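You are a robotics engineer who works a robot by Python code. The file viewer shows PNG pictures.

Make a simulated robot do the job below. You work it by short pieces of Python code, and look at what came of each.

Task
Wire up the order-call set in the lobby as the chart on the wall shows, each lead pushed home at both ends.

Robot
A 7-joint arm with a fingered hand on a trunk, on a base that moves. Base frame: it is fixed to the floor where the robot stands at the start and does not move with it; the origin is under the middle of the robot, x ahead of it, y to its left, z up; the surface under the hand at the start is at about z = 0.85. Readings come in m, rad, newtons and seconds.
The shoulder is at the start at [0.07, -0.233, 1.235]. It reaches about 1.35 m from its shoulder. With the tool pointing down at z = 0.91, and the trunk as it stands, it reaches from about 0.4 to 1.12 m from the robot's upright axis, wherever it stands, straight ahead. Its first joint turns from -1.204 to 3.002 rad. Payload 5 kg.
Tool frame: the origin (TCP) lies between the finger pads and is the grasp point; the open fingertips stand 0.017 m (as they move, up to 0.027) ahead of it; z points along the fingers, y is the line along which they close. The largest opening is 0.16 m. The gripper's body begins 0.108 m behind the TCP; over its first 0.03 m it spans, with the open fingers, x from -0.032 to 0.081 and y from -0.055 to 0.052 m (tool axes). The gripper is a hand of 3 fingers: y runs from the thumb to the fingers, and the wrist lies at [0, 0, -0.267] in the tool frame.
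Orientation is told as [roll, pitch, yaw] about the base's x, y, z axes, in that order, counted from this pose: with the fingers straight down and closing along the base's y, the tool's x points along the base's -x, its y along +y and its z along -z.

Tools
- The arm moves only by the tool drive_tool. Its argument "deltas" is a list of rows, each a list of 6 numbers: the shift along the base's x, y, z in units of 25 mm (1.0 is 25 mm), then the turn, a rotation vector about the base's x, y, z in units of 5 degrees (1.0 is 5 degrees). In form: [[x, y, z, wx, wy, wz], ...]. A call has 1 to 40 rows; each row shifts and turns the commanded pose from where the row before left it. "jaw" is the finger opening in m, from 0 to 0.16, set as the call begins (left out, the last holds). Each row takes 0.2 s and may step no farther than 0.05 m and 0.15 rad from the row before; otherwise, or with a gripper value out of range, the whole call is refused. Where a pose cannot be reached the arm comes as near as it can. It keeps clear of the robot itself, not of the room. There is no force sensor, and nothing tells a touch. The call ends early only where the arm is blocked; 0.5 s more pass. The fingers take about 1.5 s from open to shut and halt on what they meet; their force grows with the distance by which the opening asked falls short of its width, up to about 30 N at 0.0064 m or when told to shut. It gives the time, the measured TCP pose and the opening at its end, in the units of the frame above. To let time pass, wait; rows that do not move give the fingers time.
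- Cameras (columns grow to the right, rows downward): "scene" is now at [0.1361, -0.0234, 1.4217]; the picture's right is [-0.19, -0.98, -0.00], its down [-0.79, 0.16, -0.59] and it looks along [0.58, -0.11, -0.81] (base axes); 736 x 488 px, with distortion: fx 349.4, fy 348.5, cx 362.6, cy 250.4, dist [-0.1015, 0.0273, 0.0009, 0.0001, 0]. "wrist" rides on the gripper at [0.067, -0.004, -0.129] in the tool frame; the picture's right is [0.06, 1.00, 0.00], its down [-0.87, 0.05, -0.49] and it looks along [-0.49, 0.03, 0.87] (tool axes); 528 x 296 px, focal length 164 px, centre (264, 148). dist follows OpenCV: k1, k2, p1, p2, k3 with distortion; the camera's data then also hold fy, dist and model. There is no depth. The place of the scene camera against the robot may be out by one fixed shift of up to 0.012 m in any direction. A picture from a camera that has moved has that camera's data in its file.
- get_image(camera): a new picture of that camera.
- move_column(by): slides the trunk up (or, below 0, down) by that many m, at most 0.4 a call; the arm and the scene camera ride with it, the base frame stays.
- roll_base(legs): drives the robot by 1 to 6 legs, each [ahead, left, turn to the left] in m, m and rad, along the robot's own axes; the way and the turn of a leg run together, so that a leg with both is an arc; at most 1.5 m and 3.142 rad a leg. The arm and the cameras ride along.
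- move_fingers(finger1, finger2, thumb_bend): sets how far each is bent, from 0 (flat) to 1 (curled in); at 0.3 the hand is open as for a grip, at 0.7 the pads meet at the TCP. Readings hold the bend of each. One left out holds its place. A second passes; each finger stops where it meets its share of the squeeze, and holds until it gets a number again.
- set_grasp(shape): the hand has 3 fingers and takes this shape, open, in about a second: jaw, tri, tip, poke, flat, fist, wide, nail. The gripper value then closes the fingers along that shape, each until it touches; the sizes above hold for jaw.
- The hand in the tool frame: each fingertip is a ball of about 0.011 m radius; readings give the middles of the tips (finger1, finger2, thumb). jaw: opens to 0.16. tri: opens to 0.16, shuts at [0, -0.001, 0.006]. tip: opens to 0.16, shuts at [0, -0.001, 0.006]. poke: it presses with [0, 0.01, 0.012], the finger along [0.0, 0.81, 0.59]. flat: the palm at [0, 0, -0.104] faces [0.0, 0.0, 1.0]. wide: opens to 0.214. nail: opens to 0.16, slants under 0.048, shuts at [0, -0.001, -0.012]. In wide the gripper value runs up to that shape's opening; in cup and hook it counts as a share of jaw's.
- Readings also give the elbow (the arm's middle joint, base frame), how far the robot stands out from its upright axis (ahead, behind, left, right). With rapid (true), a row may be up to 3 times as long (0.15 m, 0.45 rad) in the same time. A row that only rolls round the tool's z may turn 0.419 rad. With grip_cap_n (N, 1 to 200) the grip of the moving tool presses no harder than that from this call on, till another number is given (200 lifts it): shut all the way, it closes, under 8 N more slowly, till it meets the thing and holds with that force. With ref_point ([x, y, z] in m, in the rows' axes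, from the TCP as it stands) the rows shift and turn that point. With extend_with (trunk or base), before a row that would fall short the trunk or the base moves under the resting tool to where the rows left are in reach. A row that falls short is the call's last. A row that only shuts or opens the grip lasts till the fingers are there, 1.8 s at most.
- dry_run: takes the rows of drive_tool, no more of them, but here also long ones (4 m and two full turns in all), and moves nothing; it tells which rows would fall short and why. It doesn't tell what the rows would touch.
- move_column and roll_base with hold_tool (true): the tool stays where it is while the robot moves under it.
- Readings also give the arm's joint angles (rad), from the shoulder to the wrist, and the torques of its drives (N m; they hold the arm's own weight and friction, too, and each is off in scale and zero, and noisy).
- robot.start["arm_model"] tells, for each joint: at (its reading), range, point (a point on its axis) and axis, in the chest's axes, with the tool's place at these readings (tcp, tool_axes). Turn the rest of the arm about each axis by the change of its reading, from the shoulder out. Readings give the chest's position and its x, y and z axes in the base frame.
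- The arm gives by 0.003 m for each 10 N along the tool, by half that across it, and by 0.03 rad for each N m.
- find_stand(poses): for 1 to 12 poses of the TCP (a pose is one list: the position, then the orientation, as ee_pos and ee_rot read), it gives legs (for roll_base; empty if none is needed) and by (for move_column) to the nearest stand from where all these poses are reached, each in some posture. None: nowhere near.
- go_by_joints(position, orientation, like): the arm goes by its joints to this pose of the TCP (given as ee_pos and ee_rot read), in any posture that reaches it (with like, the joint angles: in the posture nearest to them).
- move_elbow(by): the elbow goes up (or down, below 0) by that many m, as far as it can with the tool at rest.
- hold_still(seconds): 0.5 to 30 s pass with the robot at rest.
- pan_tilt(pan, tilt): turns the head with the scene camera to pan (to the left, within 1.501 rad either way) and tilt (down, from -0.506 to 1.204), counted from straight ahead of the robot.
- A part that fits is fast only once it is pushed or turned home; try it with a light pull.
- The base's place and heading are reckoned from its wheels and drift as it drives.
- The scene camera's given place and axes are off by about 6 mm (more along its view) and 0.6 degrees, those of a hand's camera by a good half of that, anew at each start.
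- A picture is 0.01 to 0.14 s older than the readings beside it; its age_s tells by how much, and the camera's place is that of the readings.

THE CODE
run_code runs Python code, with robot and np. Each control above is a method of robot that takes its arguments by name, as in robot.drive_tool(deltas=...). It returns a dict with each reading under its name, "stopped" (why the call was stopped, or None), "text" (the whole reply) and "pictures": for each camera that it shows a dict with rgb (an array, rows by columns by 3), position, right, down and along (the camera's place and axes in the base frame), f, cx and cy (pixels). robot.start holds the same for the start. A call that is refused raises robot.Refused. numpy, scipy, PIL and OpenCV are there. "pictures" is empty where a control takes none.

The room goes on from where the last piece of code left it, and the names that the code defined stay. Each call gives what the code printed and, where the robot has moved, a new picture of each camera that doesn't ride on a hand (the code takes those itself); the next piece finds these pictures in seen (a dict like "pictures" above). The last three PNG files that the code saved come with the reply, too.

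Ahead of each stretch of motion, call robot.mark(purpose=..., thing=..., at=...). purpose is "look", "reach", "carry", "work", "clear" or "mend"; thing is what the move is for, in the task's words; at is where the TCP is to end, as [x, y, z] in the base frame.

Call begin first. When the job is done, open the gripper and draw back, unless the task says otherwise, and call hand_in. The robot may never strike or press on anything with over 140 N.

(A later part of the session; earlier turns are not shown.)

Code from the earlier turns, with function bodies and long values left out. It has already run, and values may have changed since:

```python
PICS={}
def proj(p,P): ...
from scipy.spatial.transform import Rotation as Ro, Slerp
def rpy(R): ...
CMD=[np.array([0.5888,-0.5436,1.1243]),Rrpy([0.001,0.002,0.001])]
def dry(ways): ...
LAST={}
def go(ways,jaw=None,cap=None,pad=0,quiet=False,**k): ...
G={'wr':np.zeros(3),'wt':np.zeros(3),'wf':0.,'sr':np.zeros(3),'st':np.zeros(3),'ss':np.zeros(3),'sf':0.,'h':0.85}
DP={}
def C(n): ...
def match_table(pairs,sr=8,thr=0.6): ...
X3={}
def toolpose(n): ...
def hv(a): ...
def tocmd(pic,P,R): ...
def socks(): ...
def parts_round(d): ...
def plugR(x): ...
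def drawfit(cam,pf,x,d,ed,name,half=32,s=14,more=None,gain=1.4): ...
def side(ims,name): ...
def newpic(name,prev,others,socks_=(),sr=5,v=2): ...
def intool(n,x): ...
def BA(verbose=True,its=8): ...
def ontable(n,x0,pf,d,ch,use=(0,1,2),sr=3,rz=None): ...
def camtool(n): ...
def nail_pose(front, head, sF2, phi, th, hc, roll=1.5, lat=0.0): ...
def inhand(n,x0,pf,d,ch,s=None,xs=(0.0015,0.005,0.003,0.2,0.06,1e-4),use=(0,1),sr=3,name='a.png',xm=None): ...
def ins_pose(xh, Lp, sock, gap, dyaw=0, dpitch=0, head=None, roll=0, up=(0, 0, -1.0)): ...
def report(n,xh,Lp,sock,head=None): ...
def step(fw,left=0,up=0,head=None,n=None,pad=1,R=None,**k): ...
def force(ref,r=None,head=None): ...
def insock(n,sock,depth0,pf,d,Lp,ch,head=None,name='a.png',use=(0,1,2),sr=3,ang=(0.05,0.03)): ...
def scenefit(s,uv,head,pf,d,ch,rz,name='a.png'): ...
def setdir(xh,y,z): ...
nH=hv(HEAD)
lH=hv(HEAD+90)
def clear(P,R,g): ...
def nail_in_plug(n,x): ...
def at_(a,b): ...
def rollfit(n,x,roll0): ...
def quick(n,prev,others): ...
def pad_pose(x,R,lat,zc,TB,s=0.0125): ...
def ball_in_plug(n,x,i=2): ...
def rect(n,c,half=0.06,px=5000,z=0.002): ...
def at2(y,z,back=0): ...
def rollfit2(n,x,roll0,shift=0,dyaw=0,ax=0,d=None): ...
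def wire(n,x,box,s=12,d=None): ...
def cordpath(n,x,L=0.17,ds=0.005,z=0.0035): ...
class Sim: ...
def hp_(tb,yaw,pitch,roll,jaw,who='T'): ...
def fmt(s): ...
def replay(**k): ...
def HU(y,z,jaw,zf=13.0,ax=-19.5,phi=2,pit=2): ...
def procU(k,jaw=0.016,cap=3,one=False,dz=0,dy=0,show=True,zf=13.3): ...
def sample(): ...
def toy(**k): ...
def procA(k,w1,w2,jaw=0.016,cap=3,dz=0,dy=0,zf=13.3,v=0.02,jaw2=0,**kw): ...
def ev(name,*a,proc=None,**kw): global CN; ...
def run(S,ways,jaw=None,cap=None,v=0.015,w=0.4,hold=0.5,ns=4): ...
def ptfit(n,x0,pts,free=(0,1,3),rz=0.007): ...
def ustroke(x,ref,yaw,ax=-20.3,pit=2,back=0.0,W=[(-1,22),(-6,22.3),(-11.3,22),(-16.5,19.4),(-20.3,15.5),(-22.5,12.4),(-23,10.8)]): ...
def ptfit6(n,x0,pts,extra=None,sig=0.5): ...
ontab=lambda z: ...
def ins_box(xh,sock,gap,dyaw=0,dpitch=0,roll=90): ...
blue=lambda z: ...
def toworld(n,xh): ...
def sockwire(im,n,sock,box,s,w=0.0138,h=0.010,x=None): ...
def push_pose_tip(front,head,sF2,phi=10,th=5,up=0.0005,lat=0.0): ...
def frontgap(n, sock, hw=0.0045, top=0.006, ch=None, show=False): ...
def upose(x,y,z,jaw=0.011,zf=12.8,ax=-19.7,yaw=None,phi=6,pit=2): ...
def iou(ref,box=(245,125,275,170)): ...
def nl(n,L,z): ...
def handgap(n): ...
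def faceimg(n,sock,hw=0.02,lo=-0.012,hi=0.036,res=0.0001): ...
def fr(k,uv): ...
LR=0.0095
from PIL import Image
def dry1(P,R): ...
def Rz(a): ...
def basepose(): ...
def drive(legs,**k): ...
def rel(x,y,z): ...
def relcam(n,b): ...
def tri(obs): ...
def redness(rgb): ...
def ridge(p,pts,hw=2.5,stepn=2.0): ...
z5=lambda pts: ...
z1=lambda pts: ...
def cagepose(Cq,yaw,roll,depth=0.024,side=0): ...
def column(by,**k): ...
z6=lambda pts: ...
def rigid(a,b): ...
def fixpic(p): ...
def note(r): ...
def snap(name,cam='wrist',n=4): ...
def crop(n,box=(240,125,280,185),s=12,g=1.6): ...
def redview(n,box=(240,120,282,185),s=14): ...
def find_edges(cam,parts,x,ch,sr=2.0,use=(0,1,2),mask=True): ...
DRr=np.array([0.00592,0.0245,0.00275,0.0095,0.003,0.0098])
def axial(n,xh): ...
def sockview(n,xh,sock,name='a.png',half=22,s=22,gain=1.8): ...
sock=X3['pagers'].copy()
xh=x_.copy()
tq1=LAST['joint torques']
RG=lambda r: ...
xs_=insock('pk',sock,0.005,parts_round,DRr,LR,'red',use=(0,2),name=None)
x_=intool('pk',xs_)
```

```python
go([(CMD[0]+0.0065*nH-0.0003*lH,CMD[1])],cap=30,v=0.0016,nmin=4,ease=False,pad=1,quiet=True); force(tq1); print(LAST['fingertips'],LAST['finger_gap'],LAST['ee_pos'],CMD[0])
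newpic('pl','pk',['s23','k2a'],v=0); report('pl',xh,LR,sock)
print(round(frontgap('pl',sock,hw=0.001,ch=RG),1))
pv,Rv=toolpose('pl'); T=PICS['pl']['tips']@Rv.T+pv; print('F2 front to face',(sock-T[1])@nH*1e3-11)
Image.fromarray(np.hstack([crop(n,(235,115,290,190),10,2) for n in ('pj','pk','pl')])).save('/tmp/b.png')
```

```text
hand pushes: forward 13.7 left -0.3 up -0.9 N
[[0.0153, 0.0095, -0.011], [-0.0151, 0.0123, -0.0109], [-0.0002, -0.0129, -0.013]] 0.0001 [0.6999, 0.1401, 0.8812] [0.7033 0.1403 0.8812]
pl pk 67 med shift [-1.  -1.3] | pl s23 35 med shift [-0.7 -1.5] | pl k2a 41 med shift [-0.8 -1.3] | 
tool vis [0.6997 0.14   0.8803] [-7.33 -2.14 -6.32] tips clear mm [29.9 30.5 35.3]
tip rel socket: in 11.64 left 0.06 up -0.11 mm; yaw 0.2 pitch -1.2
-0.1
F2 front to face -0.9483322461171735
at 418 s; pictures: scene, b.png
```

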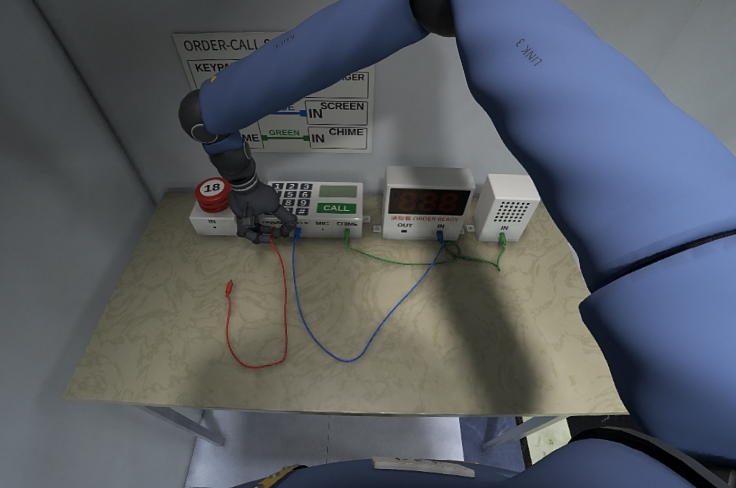

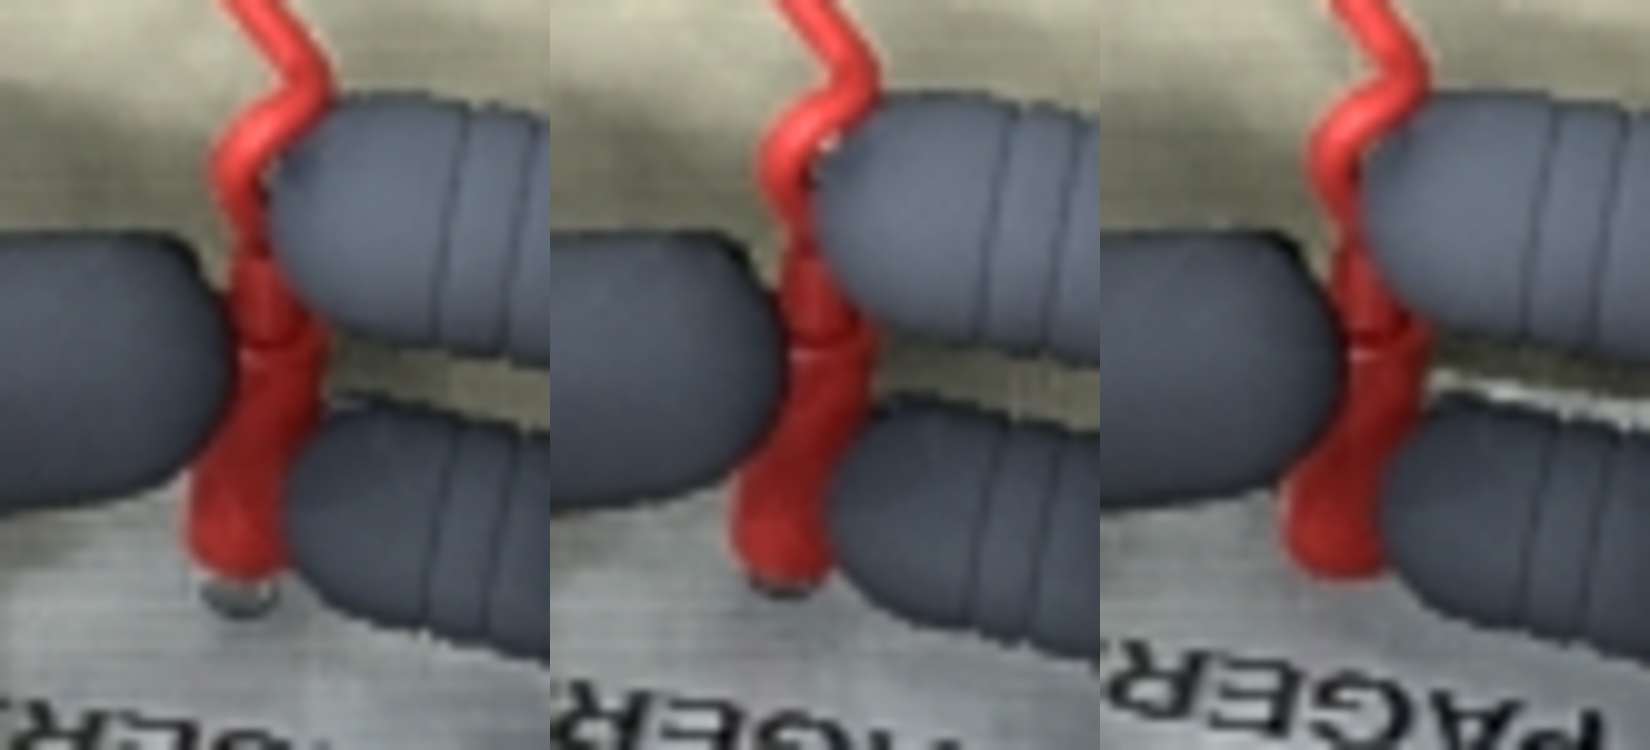

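```python
step(3.5,0,0,n=2,quiet=True); force(tq1)
newpic('pm','pl',['s23','k2a'],v=0); report('pm',xh,LR,sock); print(round(frontgap('pm',sock,hw=0.001,ch=RG),1),(CMD[0]-LAST['ee_pos'])@nH*1e3)
step(-10.0,0,0,n=3,quiet=True); force(tq1)
newpic('pn','pm',['s23','k2a'],v=0); report('pn',xh,LR,sock); print(round(frontgap('pn',sock,hw=0.001,ch=RG),1),(CMD[0]-LAST['ee_pos'])@nH*1e3)
Image.fromarray(np.hstack([crop(n,(235,115,290,190),10,2) for n in ('pl','pm','pn')])).save('/tmp/b.png')
```

```text
hand pushes: forward 20.7 left 0.7 up -2.3 N
pm pl 70 med shift [-0.   0.1] | pm s23 33 med shift [-0.1 -0. ] | pm k2a 41 med shift [-0.1 -0. ] | 
tool vis [0.6999 0.14   0.8802] [-7.32 -2.11 -6.29] tips clear mm [29.8 30.5 35.2]
tip rel socket: in 11.81 left 0.08 up -0.22 mm; yaw 0.2 pitch -1.2
-0.1 6.73569127397677
hand pushes: forward -5.2 left -1.4 up -0.4 N
pn pm 70 med shift [1.  0.7] | pn s23 35 med shift [1.2 0.7] | pn k2a 42 med shift [1.2 1. ] | 
tool vis [0.6995 0.1396 0.8805] [-7.32 -2.28 -6.42] tips clear mm [31.7 30.2 35.5]
tip rel socket: in 11.46 left -0.45 up 0.19 mm; yaw 0.1 pitch -1.1
-0.0 -2.822411600333165
at 420 s; pictures: scene, b.png
```

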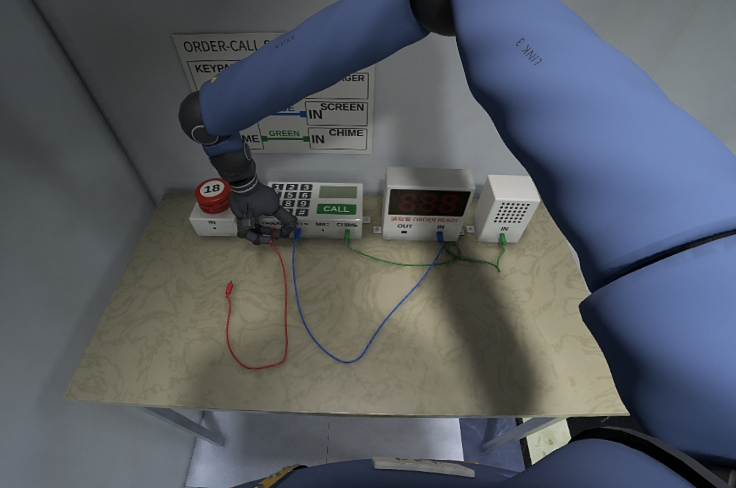

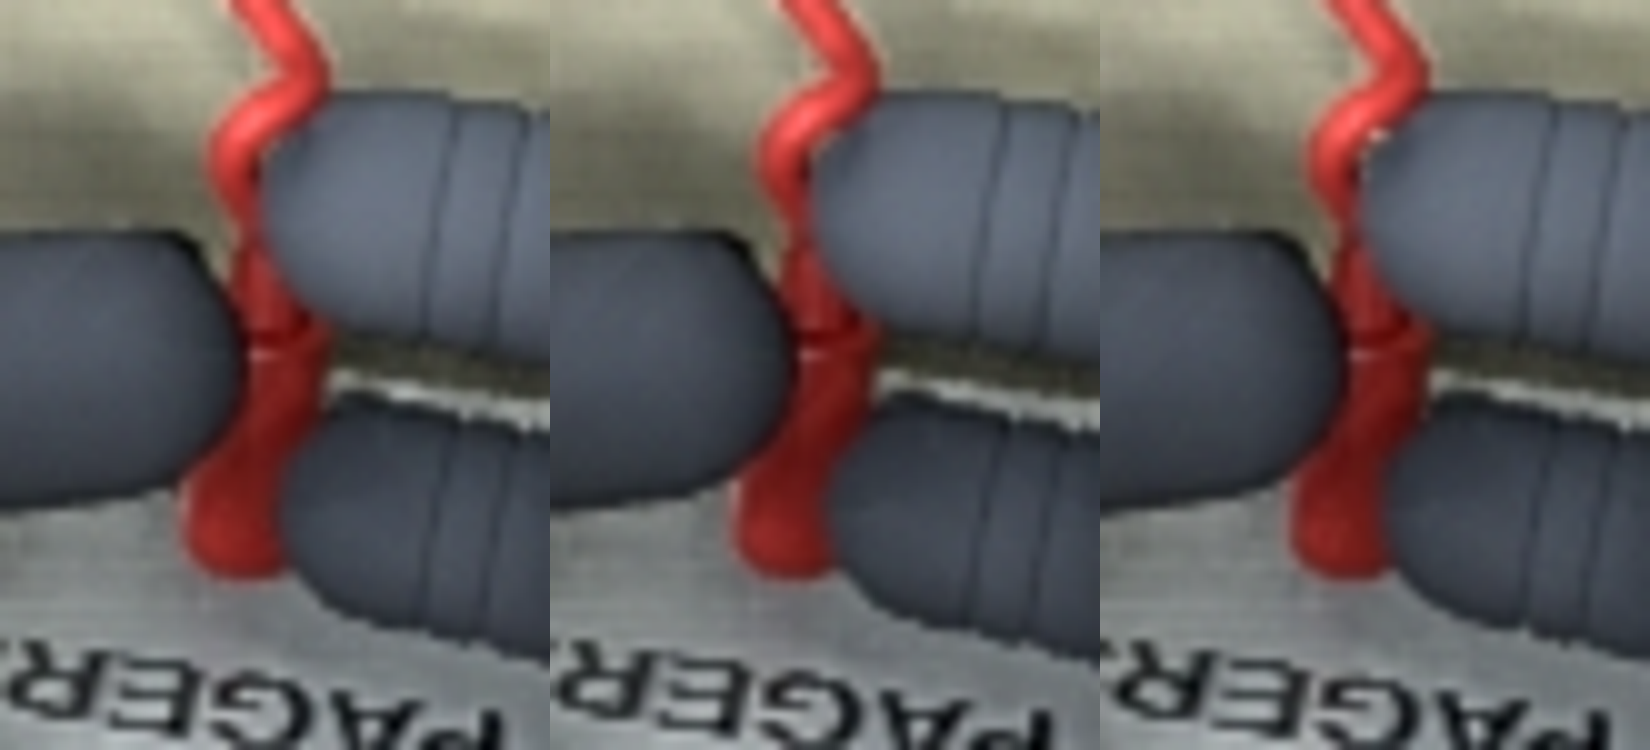

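```python
robot.mark(purpose='clear',thing='red lead, plug in keypad PAGERS',at=(CMD[0]+0.001*nH).round(3).tolist())
go([(CMD[0]+0.001*nH+0.002*lH,CMD[1])],jaw=0.023,nmin=2,quiet=True)
newpic('po','pn',['s23','k2a'],v=0); print(round(frontgap('po',sock,hw=0.001,ch=RG),2), 'green ref',[round(frontgap(n,X3[s_],hw=0.001,ch=lambda r:r[...,1]-r[...,0]),2) for n,s_ in (('k1r','kchime'),('c1o','chime'))])
xs_=insock('po',sock,0.0095,parts_round,DRr,LR,'red',use=(0,2))
ps=snap('s27','scene'); DP['s27']=DP['s24'].copy(); match_table([('s27','s2'),('s27','s23')],sr=6); BA(0)
xb=scenefit('s27',(230,282),-5,parts_round,DRr,'red',0.006,'b.png')
```

```text
po pn 62 med shift [-0.5 -0.1] | po s23 35 med shift [-0.6 -0.1] | po k2a 41 med shift [-0.4 -0. ] | 
tool vis [0.6983 0.1422 0.8807] [-7.32 -2.3  -6.52] tips clear mm [29.9 30.8 36.3]
0.02 green ref [np.float64(0.95), np.float64(0.85)]
body front from face 0.48 mm (±0.42), yaw -0.4 pitch -0.7 tips in plug frame [[-41.5, 25.7, 4.2], [-11.6, 27.3, 5.5], [-26.2, -20.6, 10.8]]
s27 s2 623 med shift [-0.  -0.1] | s27 s23 563 med shift [ 0.  -0.1] | 
plug [0.5875 0.242  0.8545] -7.2
at 420 s; pictures: scene, a.png, b.png
```

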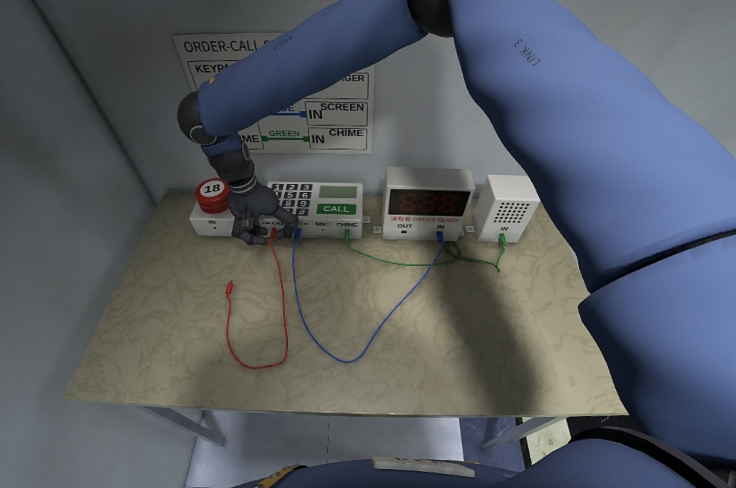

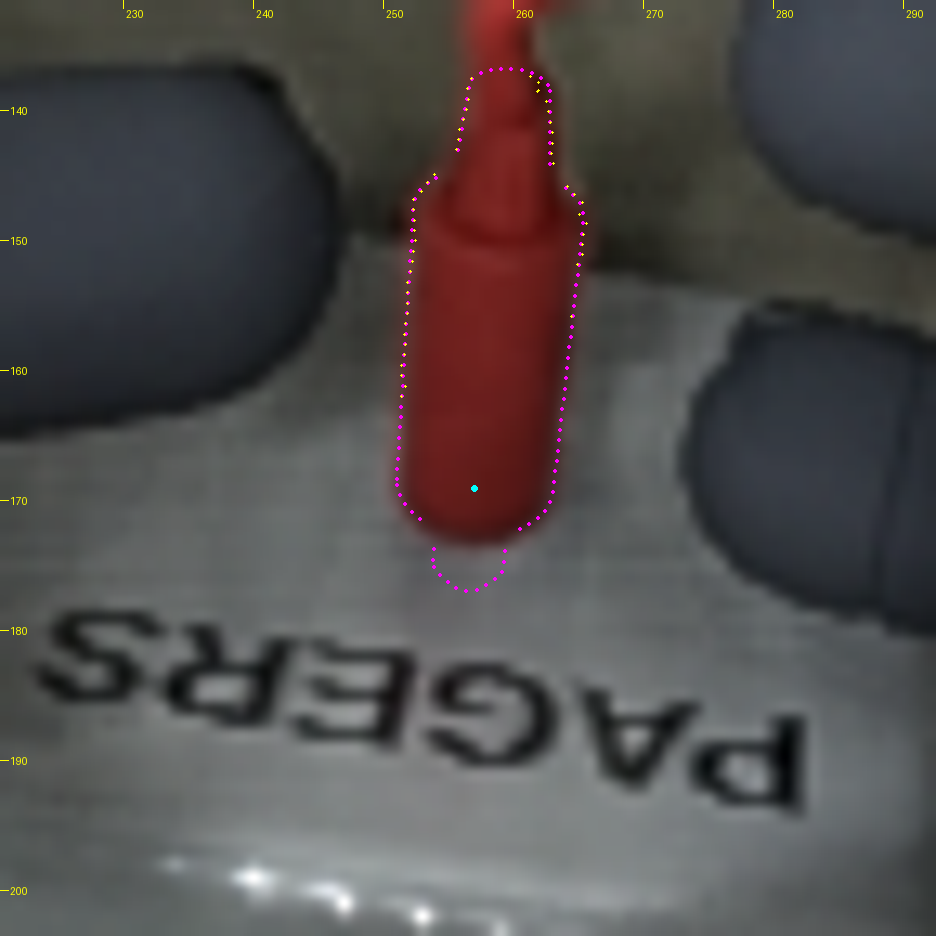

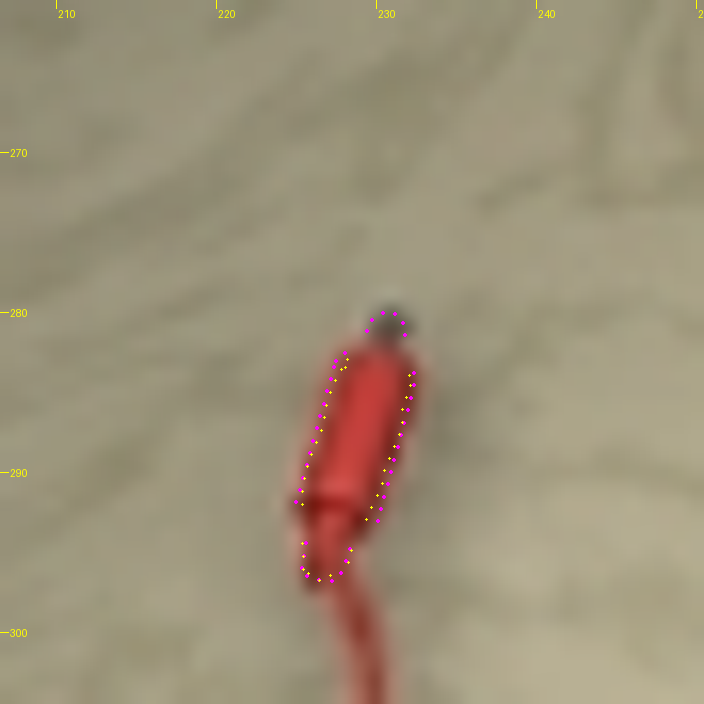

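```python
P,R=nail_pose(xb[:3],np.degrees(xb[3]),0.0103,7,1.5,0.0122,roll=1.0); Pc,Rc=tocmd('rr',P,R)
Rm=Slerp([0,1],Ro.from_matrix([CMD[1],Rc]))(0.5).as_matrix()
W=[(CMD[0]+[-0.006,0.001,0.022],CMD[1]),(CMD[0]+[-0.03,0.012,0.045],CMD[1]),(np.array([0.605,0.215,0.915]),Rm),(Pc+[0.004,-0.003,0.042],Rc),(Pc+[0,0,0.028],Rc)]
robot.mark(purpose='reach',thing='red lead, second plug',at=Pc.round(3).tolist())
go(W,jaw=0.020,cap=12,v=0.018,smooth=1,pad=1)
newpic('ba','ra',['s23','s2','rr','p1a'],['pagers'][:0]+['charger'],v=1)
xb,ed=ontable('ba',xb,parts_round,DRr,'red',use=(0,2),rz=0.006,sr=4); drawfit(C('ba'),parts_round,xb,DRr,ed,'a.png',half=50,s=10,gain=1.6)
Image.fromarray(np.clip(PICS['ba']['rgb']*1.3,0,255).astype(np.uint8)).resize((1584,888),Image.BICUBIC).save('/tmp/wr.png')
```

```text
t 423.7 stop None pos [0.5632, 0.2449, 0.8786] rot° [ 0.74 -1.55 -0.4 ] gap 0.0214 
 q [1.717, -0.126, -1.993, 1.744, -1.11, 0.037, 1.85] tq [45.09, 4.06, 17.08, -4.66, 0.13, 0.49, 0.3] 
 tips [[0.0153, 0.0212, -0.0116], [-0.0149, 0.0212, -0.0118], [-0.0004, -0.0219, -0.0123]] err mm [ 1.  -0.9  1.4] chest [-0.0136, -0.0035, 1.3594]
ba ra 29 med shift [ 0.7 -0.3] | ba s23 53 med shift [ 0.6 -0.1] | ba s2 93 med shift [ 0.7 -0.1] | ba rr 5 med shift [ 0.8 -0.2] | ba p1a 69 med shift [ 0.7 -0. ] | 
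wr° [ 0.02  0.27 -0.29] wt mm [ 1.1 -1.4 -5.7] wf 0.0032 sf -0.0005 h 0.8485 ± 0.0019 touch []
match med 0.17 big obs {('kscreen', 'k2b'): [-0.2, -2.7]}
   ba [ 0.04 -0.06  0.02] [-0.3  0.4 -1. ]
tool vis [0.5635 0.2455 0.8768] [ 0.84 -1.4  -0.5 ] tips clear mm [28.9 29.8 29.3]
plug [0.5875 0.2412 0.8545] -8.5 tips in plug frame mm [[-42.8, 19.4, 33.9], [-12.9, 23.6, 34.8], [-21.3, -21.1, 34.3]]
at 424 s; pictures: scene, a.png, wr.png
```

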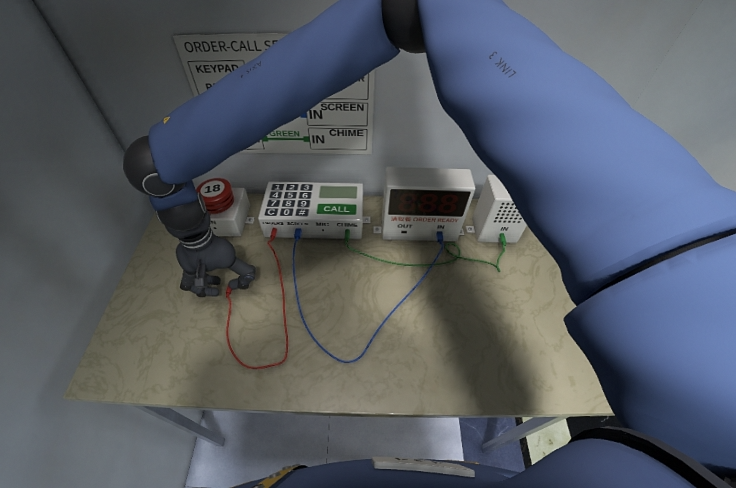

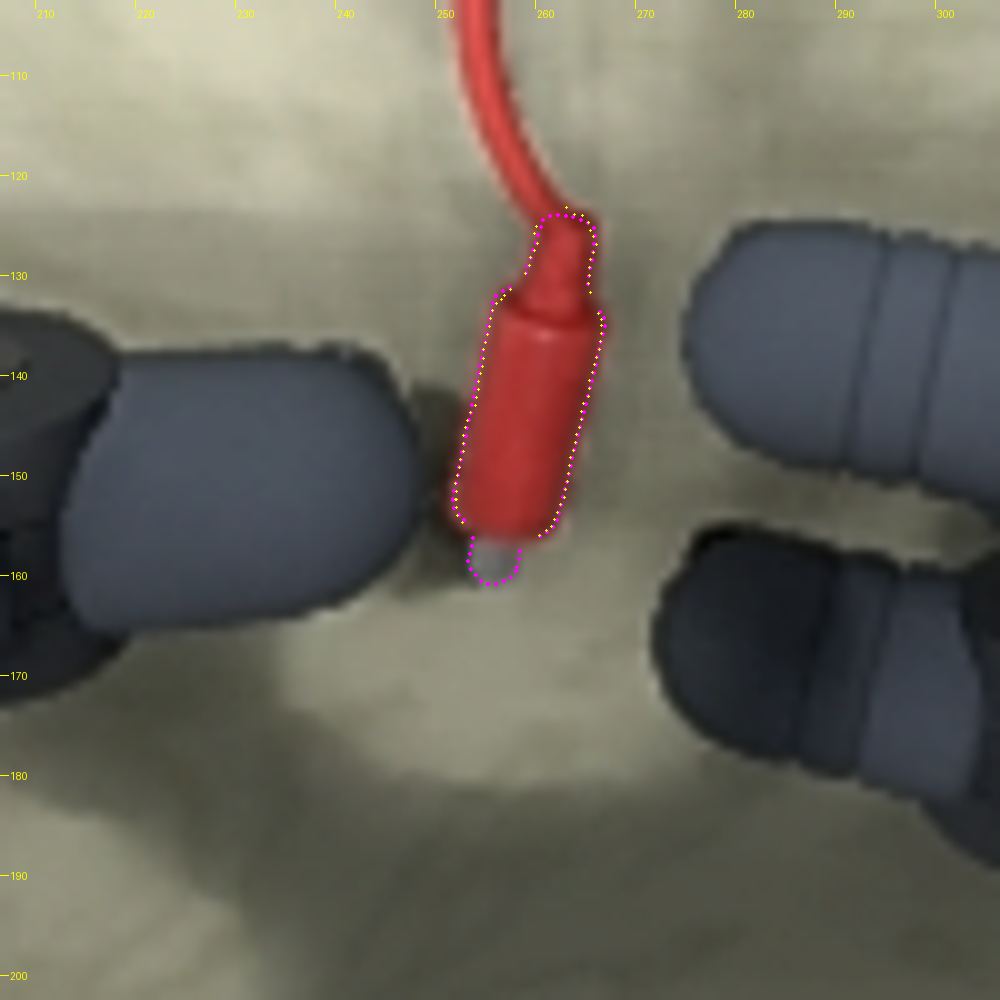

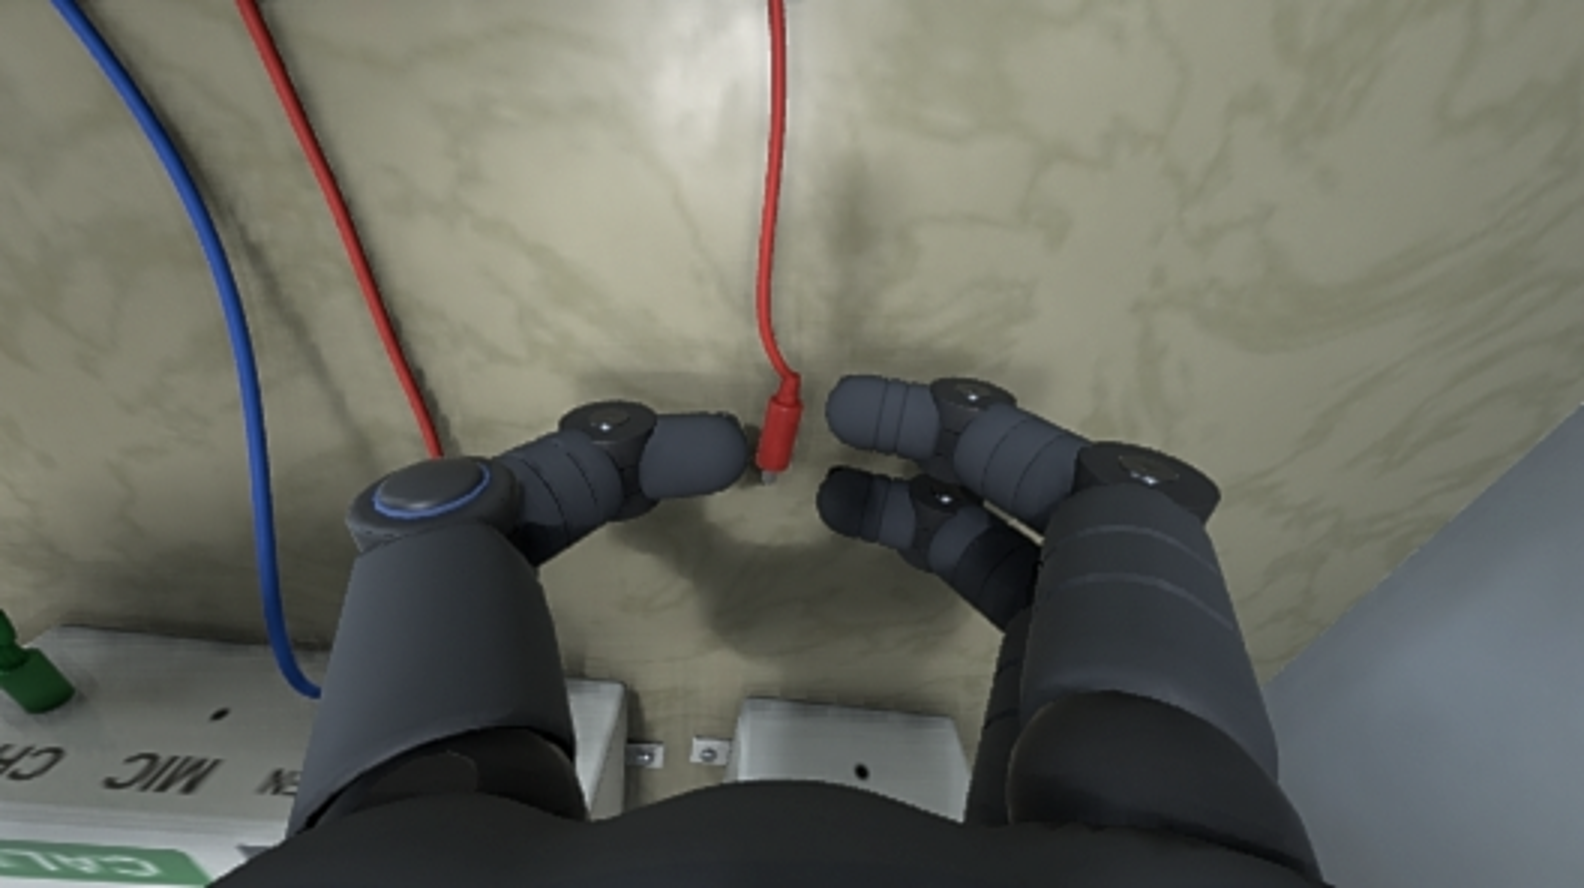

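```python
P,R=nail_pose(xb[:3],np.degrees(xb[3]),0.0098,6,1.5,0.0118,roll=1.0,lat=0.0005); Pc,Rc=tocmd('ba',P,R)
go([(Pc+[0,0,0.012],Rc),(Pc,Rc)],v=0.009,pad=1)
newpic('bb','ba',['s23','p1a'],v=0)
xb,ed=ontable('bb',xb,parts_round,DRr,'red',use=(0,2),rz=0.006,sr=3); im1=drawfit(C('bb'),parts_round,xb,DRr,ed,'a.png',half=44,s=10,gain=2)
pv,Rv=toolpose('bb'); T=(PICS['bb']['tips']@Rv.T+pv-xb[:3])@plugR(xb)*1e3
ok=abs(T[1,0]+11)<1.2 and T[:,2].mean()<7.3
print(ok)
if ok:
    go([(CMD[0],CMD[1])],jaw=0.004,cap=14,nmin=3,pad=0)
    newpic('bc','bb',['s23'],v=0)
    xpre=intool('bc',xb); print('pre',np.round(xpre[:3]*1e3,1),plugR(xpre)[:,0])
    xd=inhand('bc',xpre,parts_round,DRr,'red',xs=(0.003,0.005,0.0005,0.2,0.03,1e-4),use=(0,2),name=None,sr=4); axial('bc',xd)
    side([im1,drawfit(camtool('bc'),parts_round,xd,DRr,None,None,half=44,s=10,gain=2)],'a.png')
```

```text
t 425.2 stop None pos [0.5622, 0.2448, 0.8495] rot° [ 0.92 -1.43 -2.41] gap 0.0214 
 q [1.693, -0.134, -2.021, 1.728, -1.087, 0.017, 1.874] tq [45.44, 2.84, 16.04, -4.34, 0.19, 0.44, 0.12] 
 tips [[0.0153, 0.0212, -0.0116], [-0.0149, 0.0212, -0.0118], [-0.0004, -0.0219, -0.0123]] err mm [-0.2 -0.2  0.1] chest [-0.0136, -0.0046, 1.3563]
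bb ba 83 med shift [-0.1  0.1] | bb s23 51 med shift [-0.1 -0. ] | bb p1a 62 med shift [-0.2  0.1] | 
tool vis [0.5625 0.245  0.8489] [ 0.92 -1.24 -2.46] tips clear mm [1.  1.9 1.4]
plug [0.5873 0.2413 0.8545] -8.3 tips in plug frame mm [[-42.7, 19.4, 6.0], [-12.7, 22.5, 6.9], [-22.7, -21.9, 6.4]]
False
at 425 s; pictures: scene, a.png
```

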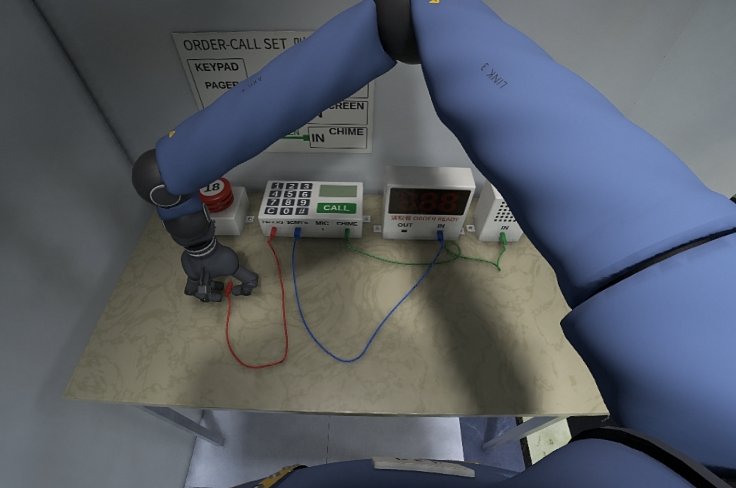

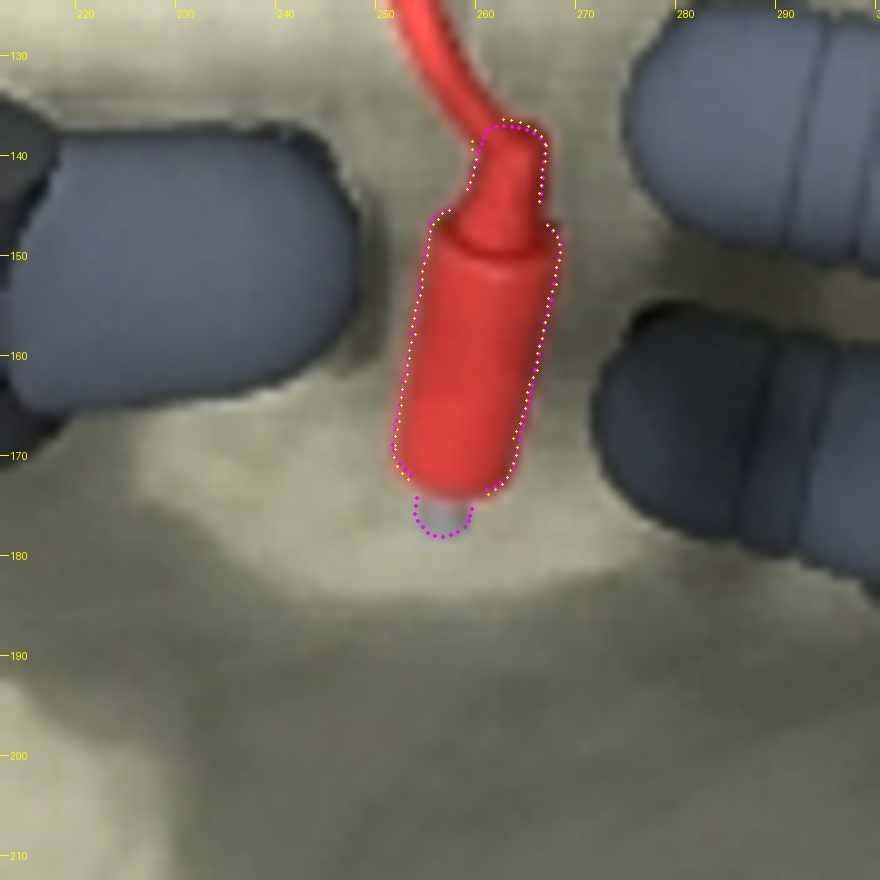

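```python
go([(CMD[0]+0.0011*hv(-8)-[0,0,0.0003],CMD[1])],nmin=1,quiet=True)
go([(CMD[0],CMD[1])],jaw=0.004,cap=14,nmin=3,pad=0)
newpic('bc','bb',['s23'],v=0)
xpre=intool('bc',xb); print('pre',np.round(xpre[:3]*1e3,1),plugR(xpre)[:,0])
xd=inhand('bc',xpre,parts_round,DRr,'red',xs=(0.003,0.005,0.0005,0.2,0.03,1e-4),use=(0,2),name=None,sr=4); axial('bc',xd)
side([im1,drawfit(camtool('bc'),parts_round,xd,DRr,None,None,half=44,s=10,gain=2)],'a.png')
```

```text
t 427.3 stop None pos [0.5627, 0.2445, 0.8501] rot° [ 0.92 -1.43 -2.41] gap 0.0038 
 q [1.693, -0.134, -2.021, 1.728, -1.087, 0.017, 1.874] tq [46.24, 3.53, 15.83, -4.34, 0.04, 0.57, 0.13] 
 tips [[0.0149, 0.0119, -0.0123], [-0.0153, 0.0109, -0.0118], [0.0006, -0.0149, -0.0143]] err mm [-0.8 -0.3  1. ] chest [-0.0138, -0.0046, 1.3563]
bc bb 110 med shift [-0.6 -0.4] | bc s23 51 med shift [-0.6 -0.3] | 
tool vis [0.5633 0.2446 0.8492] [ 0.95 -1.28 -2.47] tips clear mm [1.8 2.  3.7]
pre [-24.2  -2.2  -4.8] [-0.9946 -0.1017  0.0197]
in hand mm [-25.5  -5.9  -5.1] dir [-0.982 -0.191  0.003] sd [0.46 0.15 0.47] [0.4 1.6] edges [33]
tips in plug frame [[-43.0, 9.8, 7.1], [-13.2, 14.5, 6.7], [-23.9, -13.8, 9.1]]
at 427 s; pictures: scene, a.png
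```

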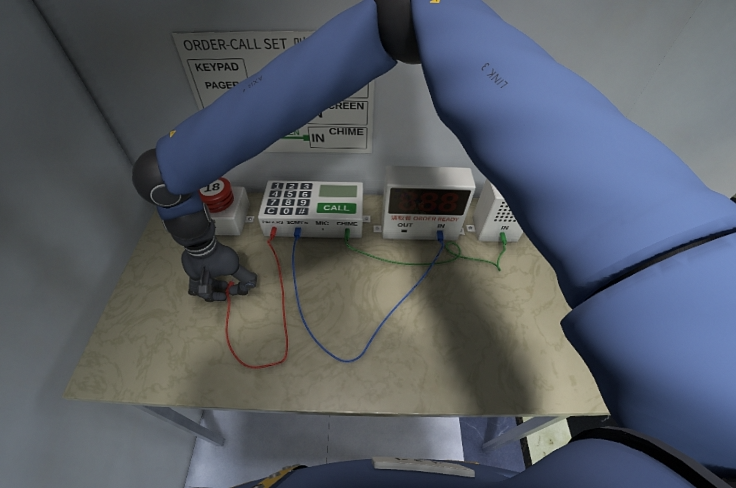

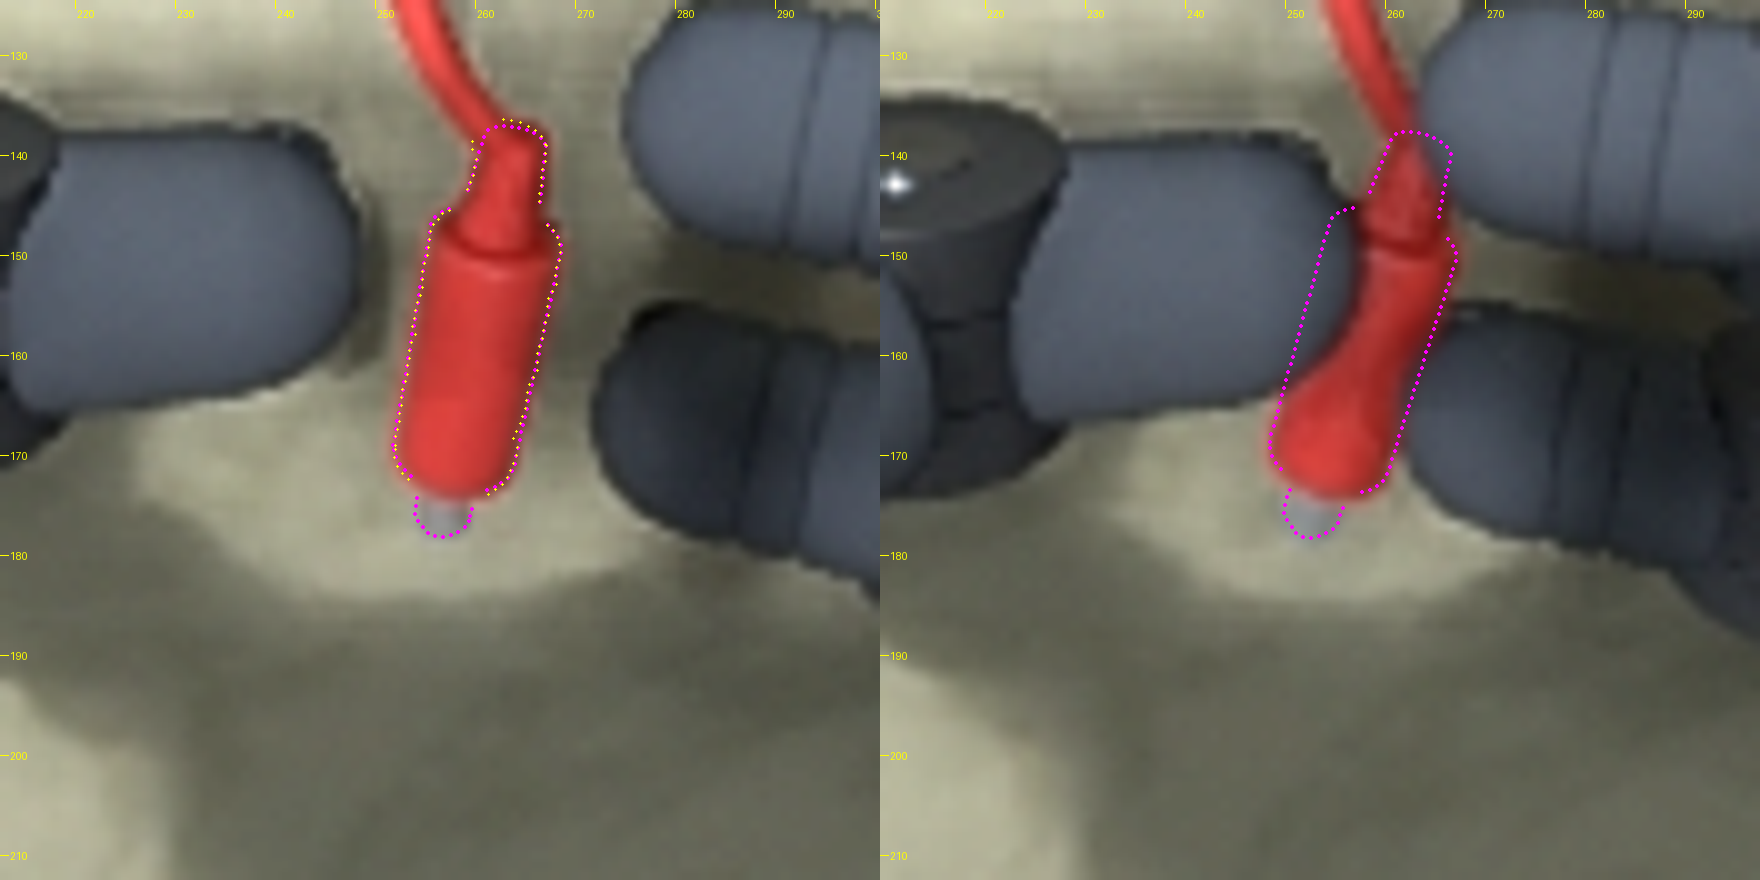

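```python
go([(CMD[0],CMD[1])],jaw=0.010,nmin=1,quiet=True)
go([(CMD[0]+0.0033*hv(-12)-[0,0,0.001],CMD[1])],nmin=2,quiet=True)
go([(CMD[0],CMD[1])],jaw=0.004,cap=14,nmin=2,pad=0)
newpic('bd','bc',['s23','bb'],v=0)
x0=xd.copy(); x0[0]+=0.0028; x0[1]+=0.001; x0[2]-=0.0005
xd=inhand('bd',x0,parts_round,DRr,'red',xs=(0.003,0.005,0.0005,0.2,0.03,1e-4),use=(0,2),name=None,sr=4); axial('bd',xd)
xw,_=ontable('bd',np.r_[toworld('bd',xd)[:3],np.radians(-10),0,0],parts_round,DRr,'red',use=(0,2),rz=0.006); print(np.round(intool('bd',xw)[:3]*1e3,1))
drawfit(camtool('bd'),parts_round,xd,DRr,None,'a.png',half=44,s=10,gain=2)
```

```text
t 430.0 stop None pos [0.566, 0.2432, 0.8495] rot° [ 0.92 -1.43 -2.41] gap 0.0062 
 q [1.691, -0.131, -2.023, 1.723, -1.086, 0.017, 1.868] tq [45.89, 2.36, 14.93, -3.63, -0.02, 0.57, 0.25] 
 tips [[0.0146, 0.0116, -0.0126], [-0.0153, 0.0126, -0.0135], [0.0001, -0.0139, -0.0142]] err mm [-0.7 -0.9  1.4] chest [-0.0136, -0.0046, 1.3563]
bd bc 109 med shift [0.4 0.2] | bd s23 50 med shift [0.4 0. ] | bd bb 102 med shift [0.4 0.2] | 
tool vis [0.5667 0.2434 0.8476] [ 0.93 -1.28 -2.49] tips clear mm [0.6 2.2 2.1]
in hand mm [-22.7  -3.1  -5.8] dir [-0.991 -0.135  0.   ] sd [0.45 0.16 0.47] [0.5 1.6] edges [28]
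tips in plug frame [[-39.0, 9.5, 6.8], [-9.5, 14.5, 7.7], [-21.2, -13.8, 8.4]]
plug [0.5889 0.2393 0.8545] -9.8 tips in plug frame mm [[-38.7, 9.6, 5.6], [-9.2, 14.4, 7.2], [-21.1, -13.8, 7.1]]
[-22.5  -3.   -6.4]
at 430 s; pictures: scene, a.png
```

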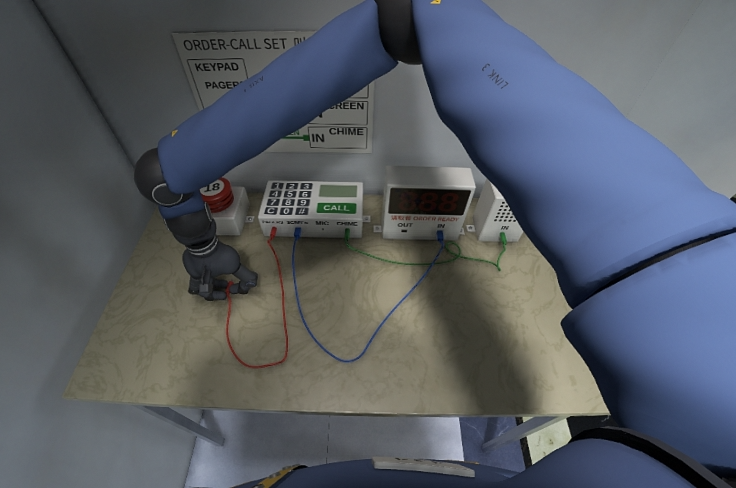

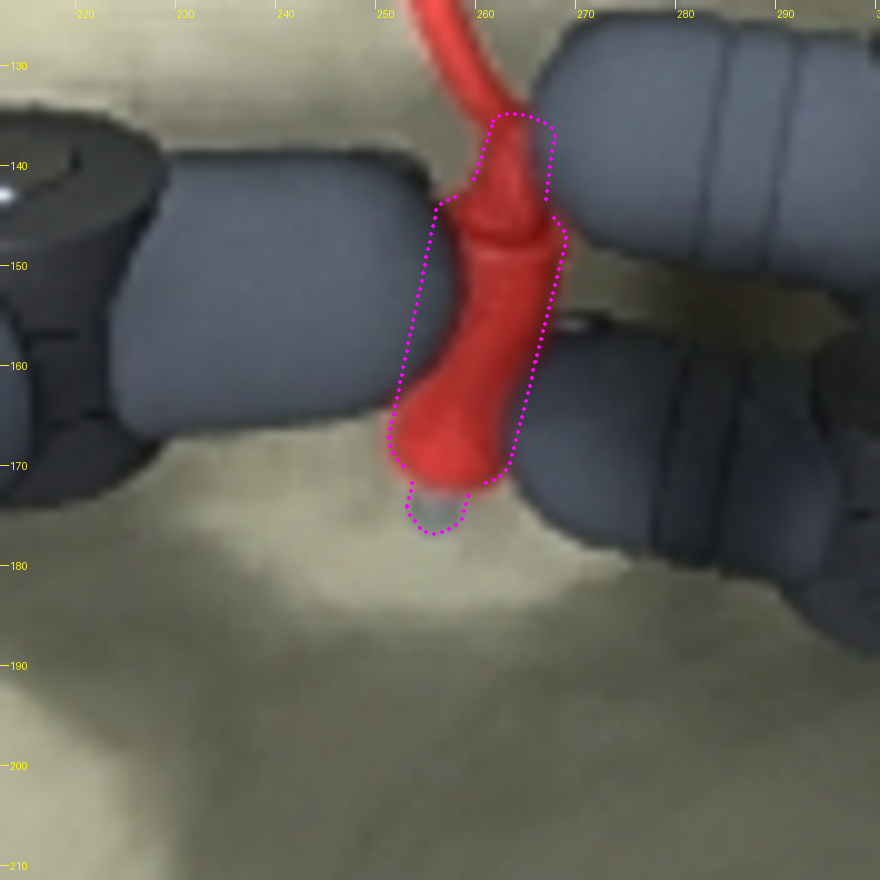

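```python
xh=setdir(np.r_[-0.0226,-0.0031,-0.0048,xd[3:]],-0.135,0.02)
sock=X3['charger'].copy(); print(sock@nH,sock@lH,sock[2]-G['h'])
P,R=ins_pose(xh,LR,sock,0.013,roll=0); Pc,Rc=tocmd('ba',P,R); print(Pc,np.degrees(rpy(Rc)))
print([clear(ins_pose(xh,LR,sock,g,roll=0)[0],R,0.004) for g in (0.013,0,-0.0095)])
robot.mark(purpose='carry',thing='red lead, second plug to charger IN',at=Pc.round(3).tolist())
W=[(CMD[0]+[0.001,0,0.016],CMD[1]),(CMD[0]+[0.03,0.02,0.038],CMD[1]),(Pc-0.03*nH-0.002*lH+[0,0,0.004],Rc),(Pc,Rc)]
t=dry(W)['text']
if 'every row' in t:
    go(W,v=0.012,smooth=2,pad=1)
    newpic('qa','ra',['s23','s2','ra','rr'],['charger'],v=1); sock=X3['charger'].copy(); print(sock@nH,sock@lH,sock[2]-G['h'])
    x_=inhand('qa',xh,parts_round,DRr,'red',xs=(0.0007,0.005,0.002,0.2,0.03,1e-4),use=(0,2),name=None); axial('qa',x_)
    report('qa',xh,LR,sock); report('qa',x_,LR,sock)
    drawfit(camtool('qa'),parts_round,x_,DRr,None,'a.png',half=40,s=12,gain=1.6,more=proj(C('qa'),[sock]))
    Image.fromarray(np.clip(PICS['qa']['rgb']*1.2,0,255).astype(np.uint8)).resize((1584,888),Image.BICUBIC).save('/tmp/wr.png')
```

```text
0.6994974864149723 0.38883088253507414 0.03600743935048034
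[0.6996 0.2975 0.8803] [-0.1194 -1.307   0.2437]
[(np.float64(20.4), 'charger', [-15.0, 13.0, -12.0]), (np.float64(7.4), 'charger', [-15.0, 13.0, -12.0]), (np.float64(-2.1), 'charger', [-15.0, 13.0, -12.0])]
every row is in reach
fingertips at the last pose, as now bent (base frame): [[0.688, 0.311, 0.894], [0.718, 0.312, 0.895], [0.703, 0.285, 0.895]]
t 434.3 stop None pos [0.6995, 0.2972, 0.8804] rot° [-0.34 -1.2   0.11] gap 0.004 
 q [1.719, -0.239, -2.053, 1.332, -1.105, 0.232, 1.58] tq [50.03, 3.89, 13.78, -7.53, 0.08, 0.61, 0.26] 
 tips [[0.015, 0.0129, -0.0121], [-0.0151, 0.0134, -0.012], [-0.0001, -0.0143, -0.013]] err mm [-0.1 -0.3  0.1] chest [-0.013, -0.005, 1.355]
qa ra 35 med shift [0.  1.1] | qa s23 60 med shift [-0.2  1. ] | qa s2 48 med shift [-0.1  1. ] | qa ra 35 med shift [0.  1.1] | qa rr 33 med shift [0. 1.] | 
wr° [ 0.01  0.26 -0.28] wt mm [ 1.1 -1.4 -5.7] wf 0.0034 sf -0.0005 h 0.8486 ± 0.0019 touch []
match med 0.17 big obs {('kscreen', 'k2b'): [-0.2, -2.7]}
   qa [0.11 0.02 0.05] [-0.8  1.  -1.5]
tool vis [0.7    0.297  0.8789] [-0.29 -1.21  0.08] tips clear mm [31.  31.6 32.4]
0.6996162127925022 0.3886317701321991 0.03600063084397198
in hand mm [-22.3  -3.8  -5. ] dir [-0.989 -0.15   0.01 ] sd [0.55 0.27 0.91] [0.7 1.6] edges [23]
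tips in plug frame [[-39.4, 10.9, 6.7], [-9.8, 15.9, 6.9], [-20.4, -13.8, 7.8]]
tip rel socket: in -13.49 left -0.50 up -0.37 mm; yaw 0.1 pitch 0.1
tip rel socket: in -13.71 left -1.34 up -0.04 mm; yaw -0.9 pitch 0.6
at 434 s; pictures: scene, a.png, wr.png
```

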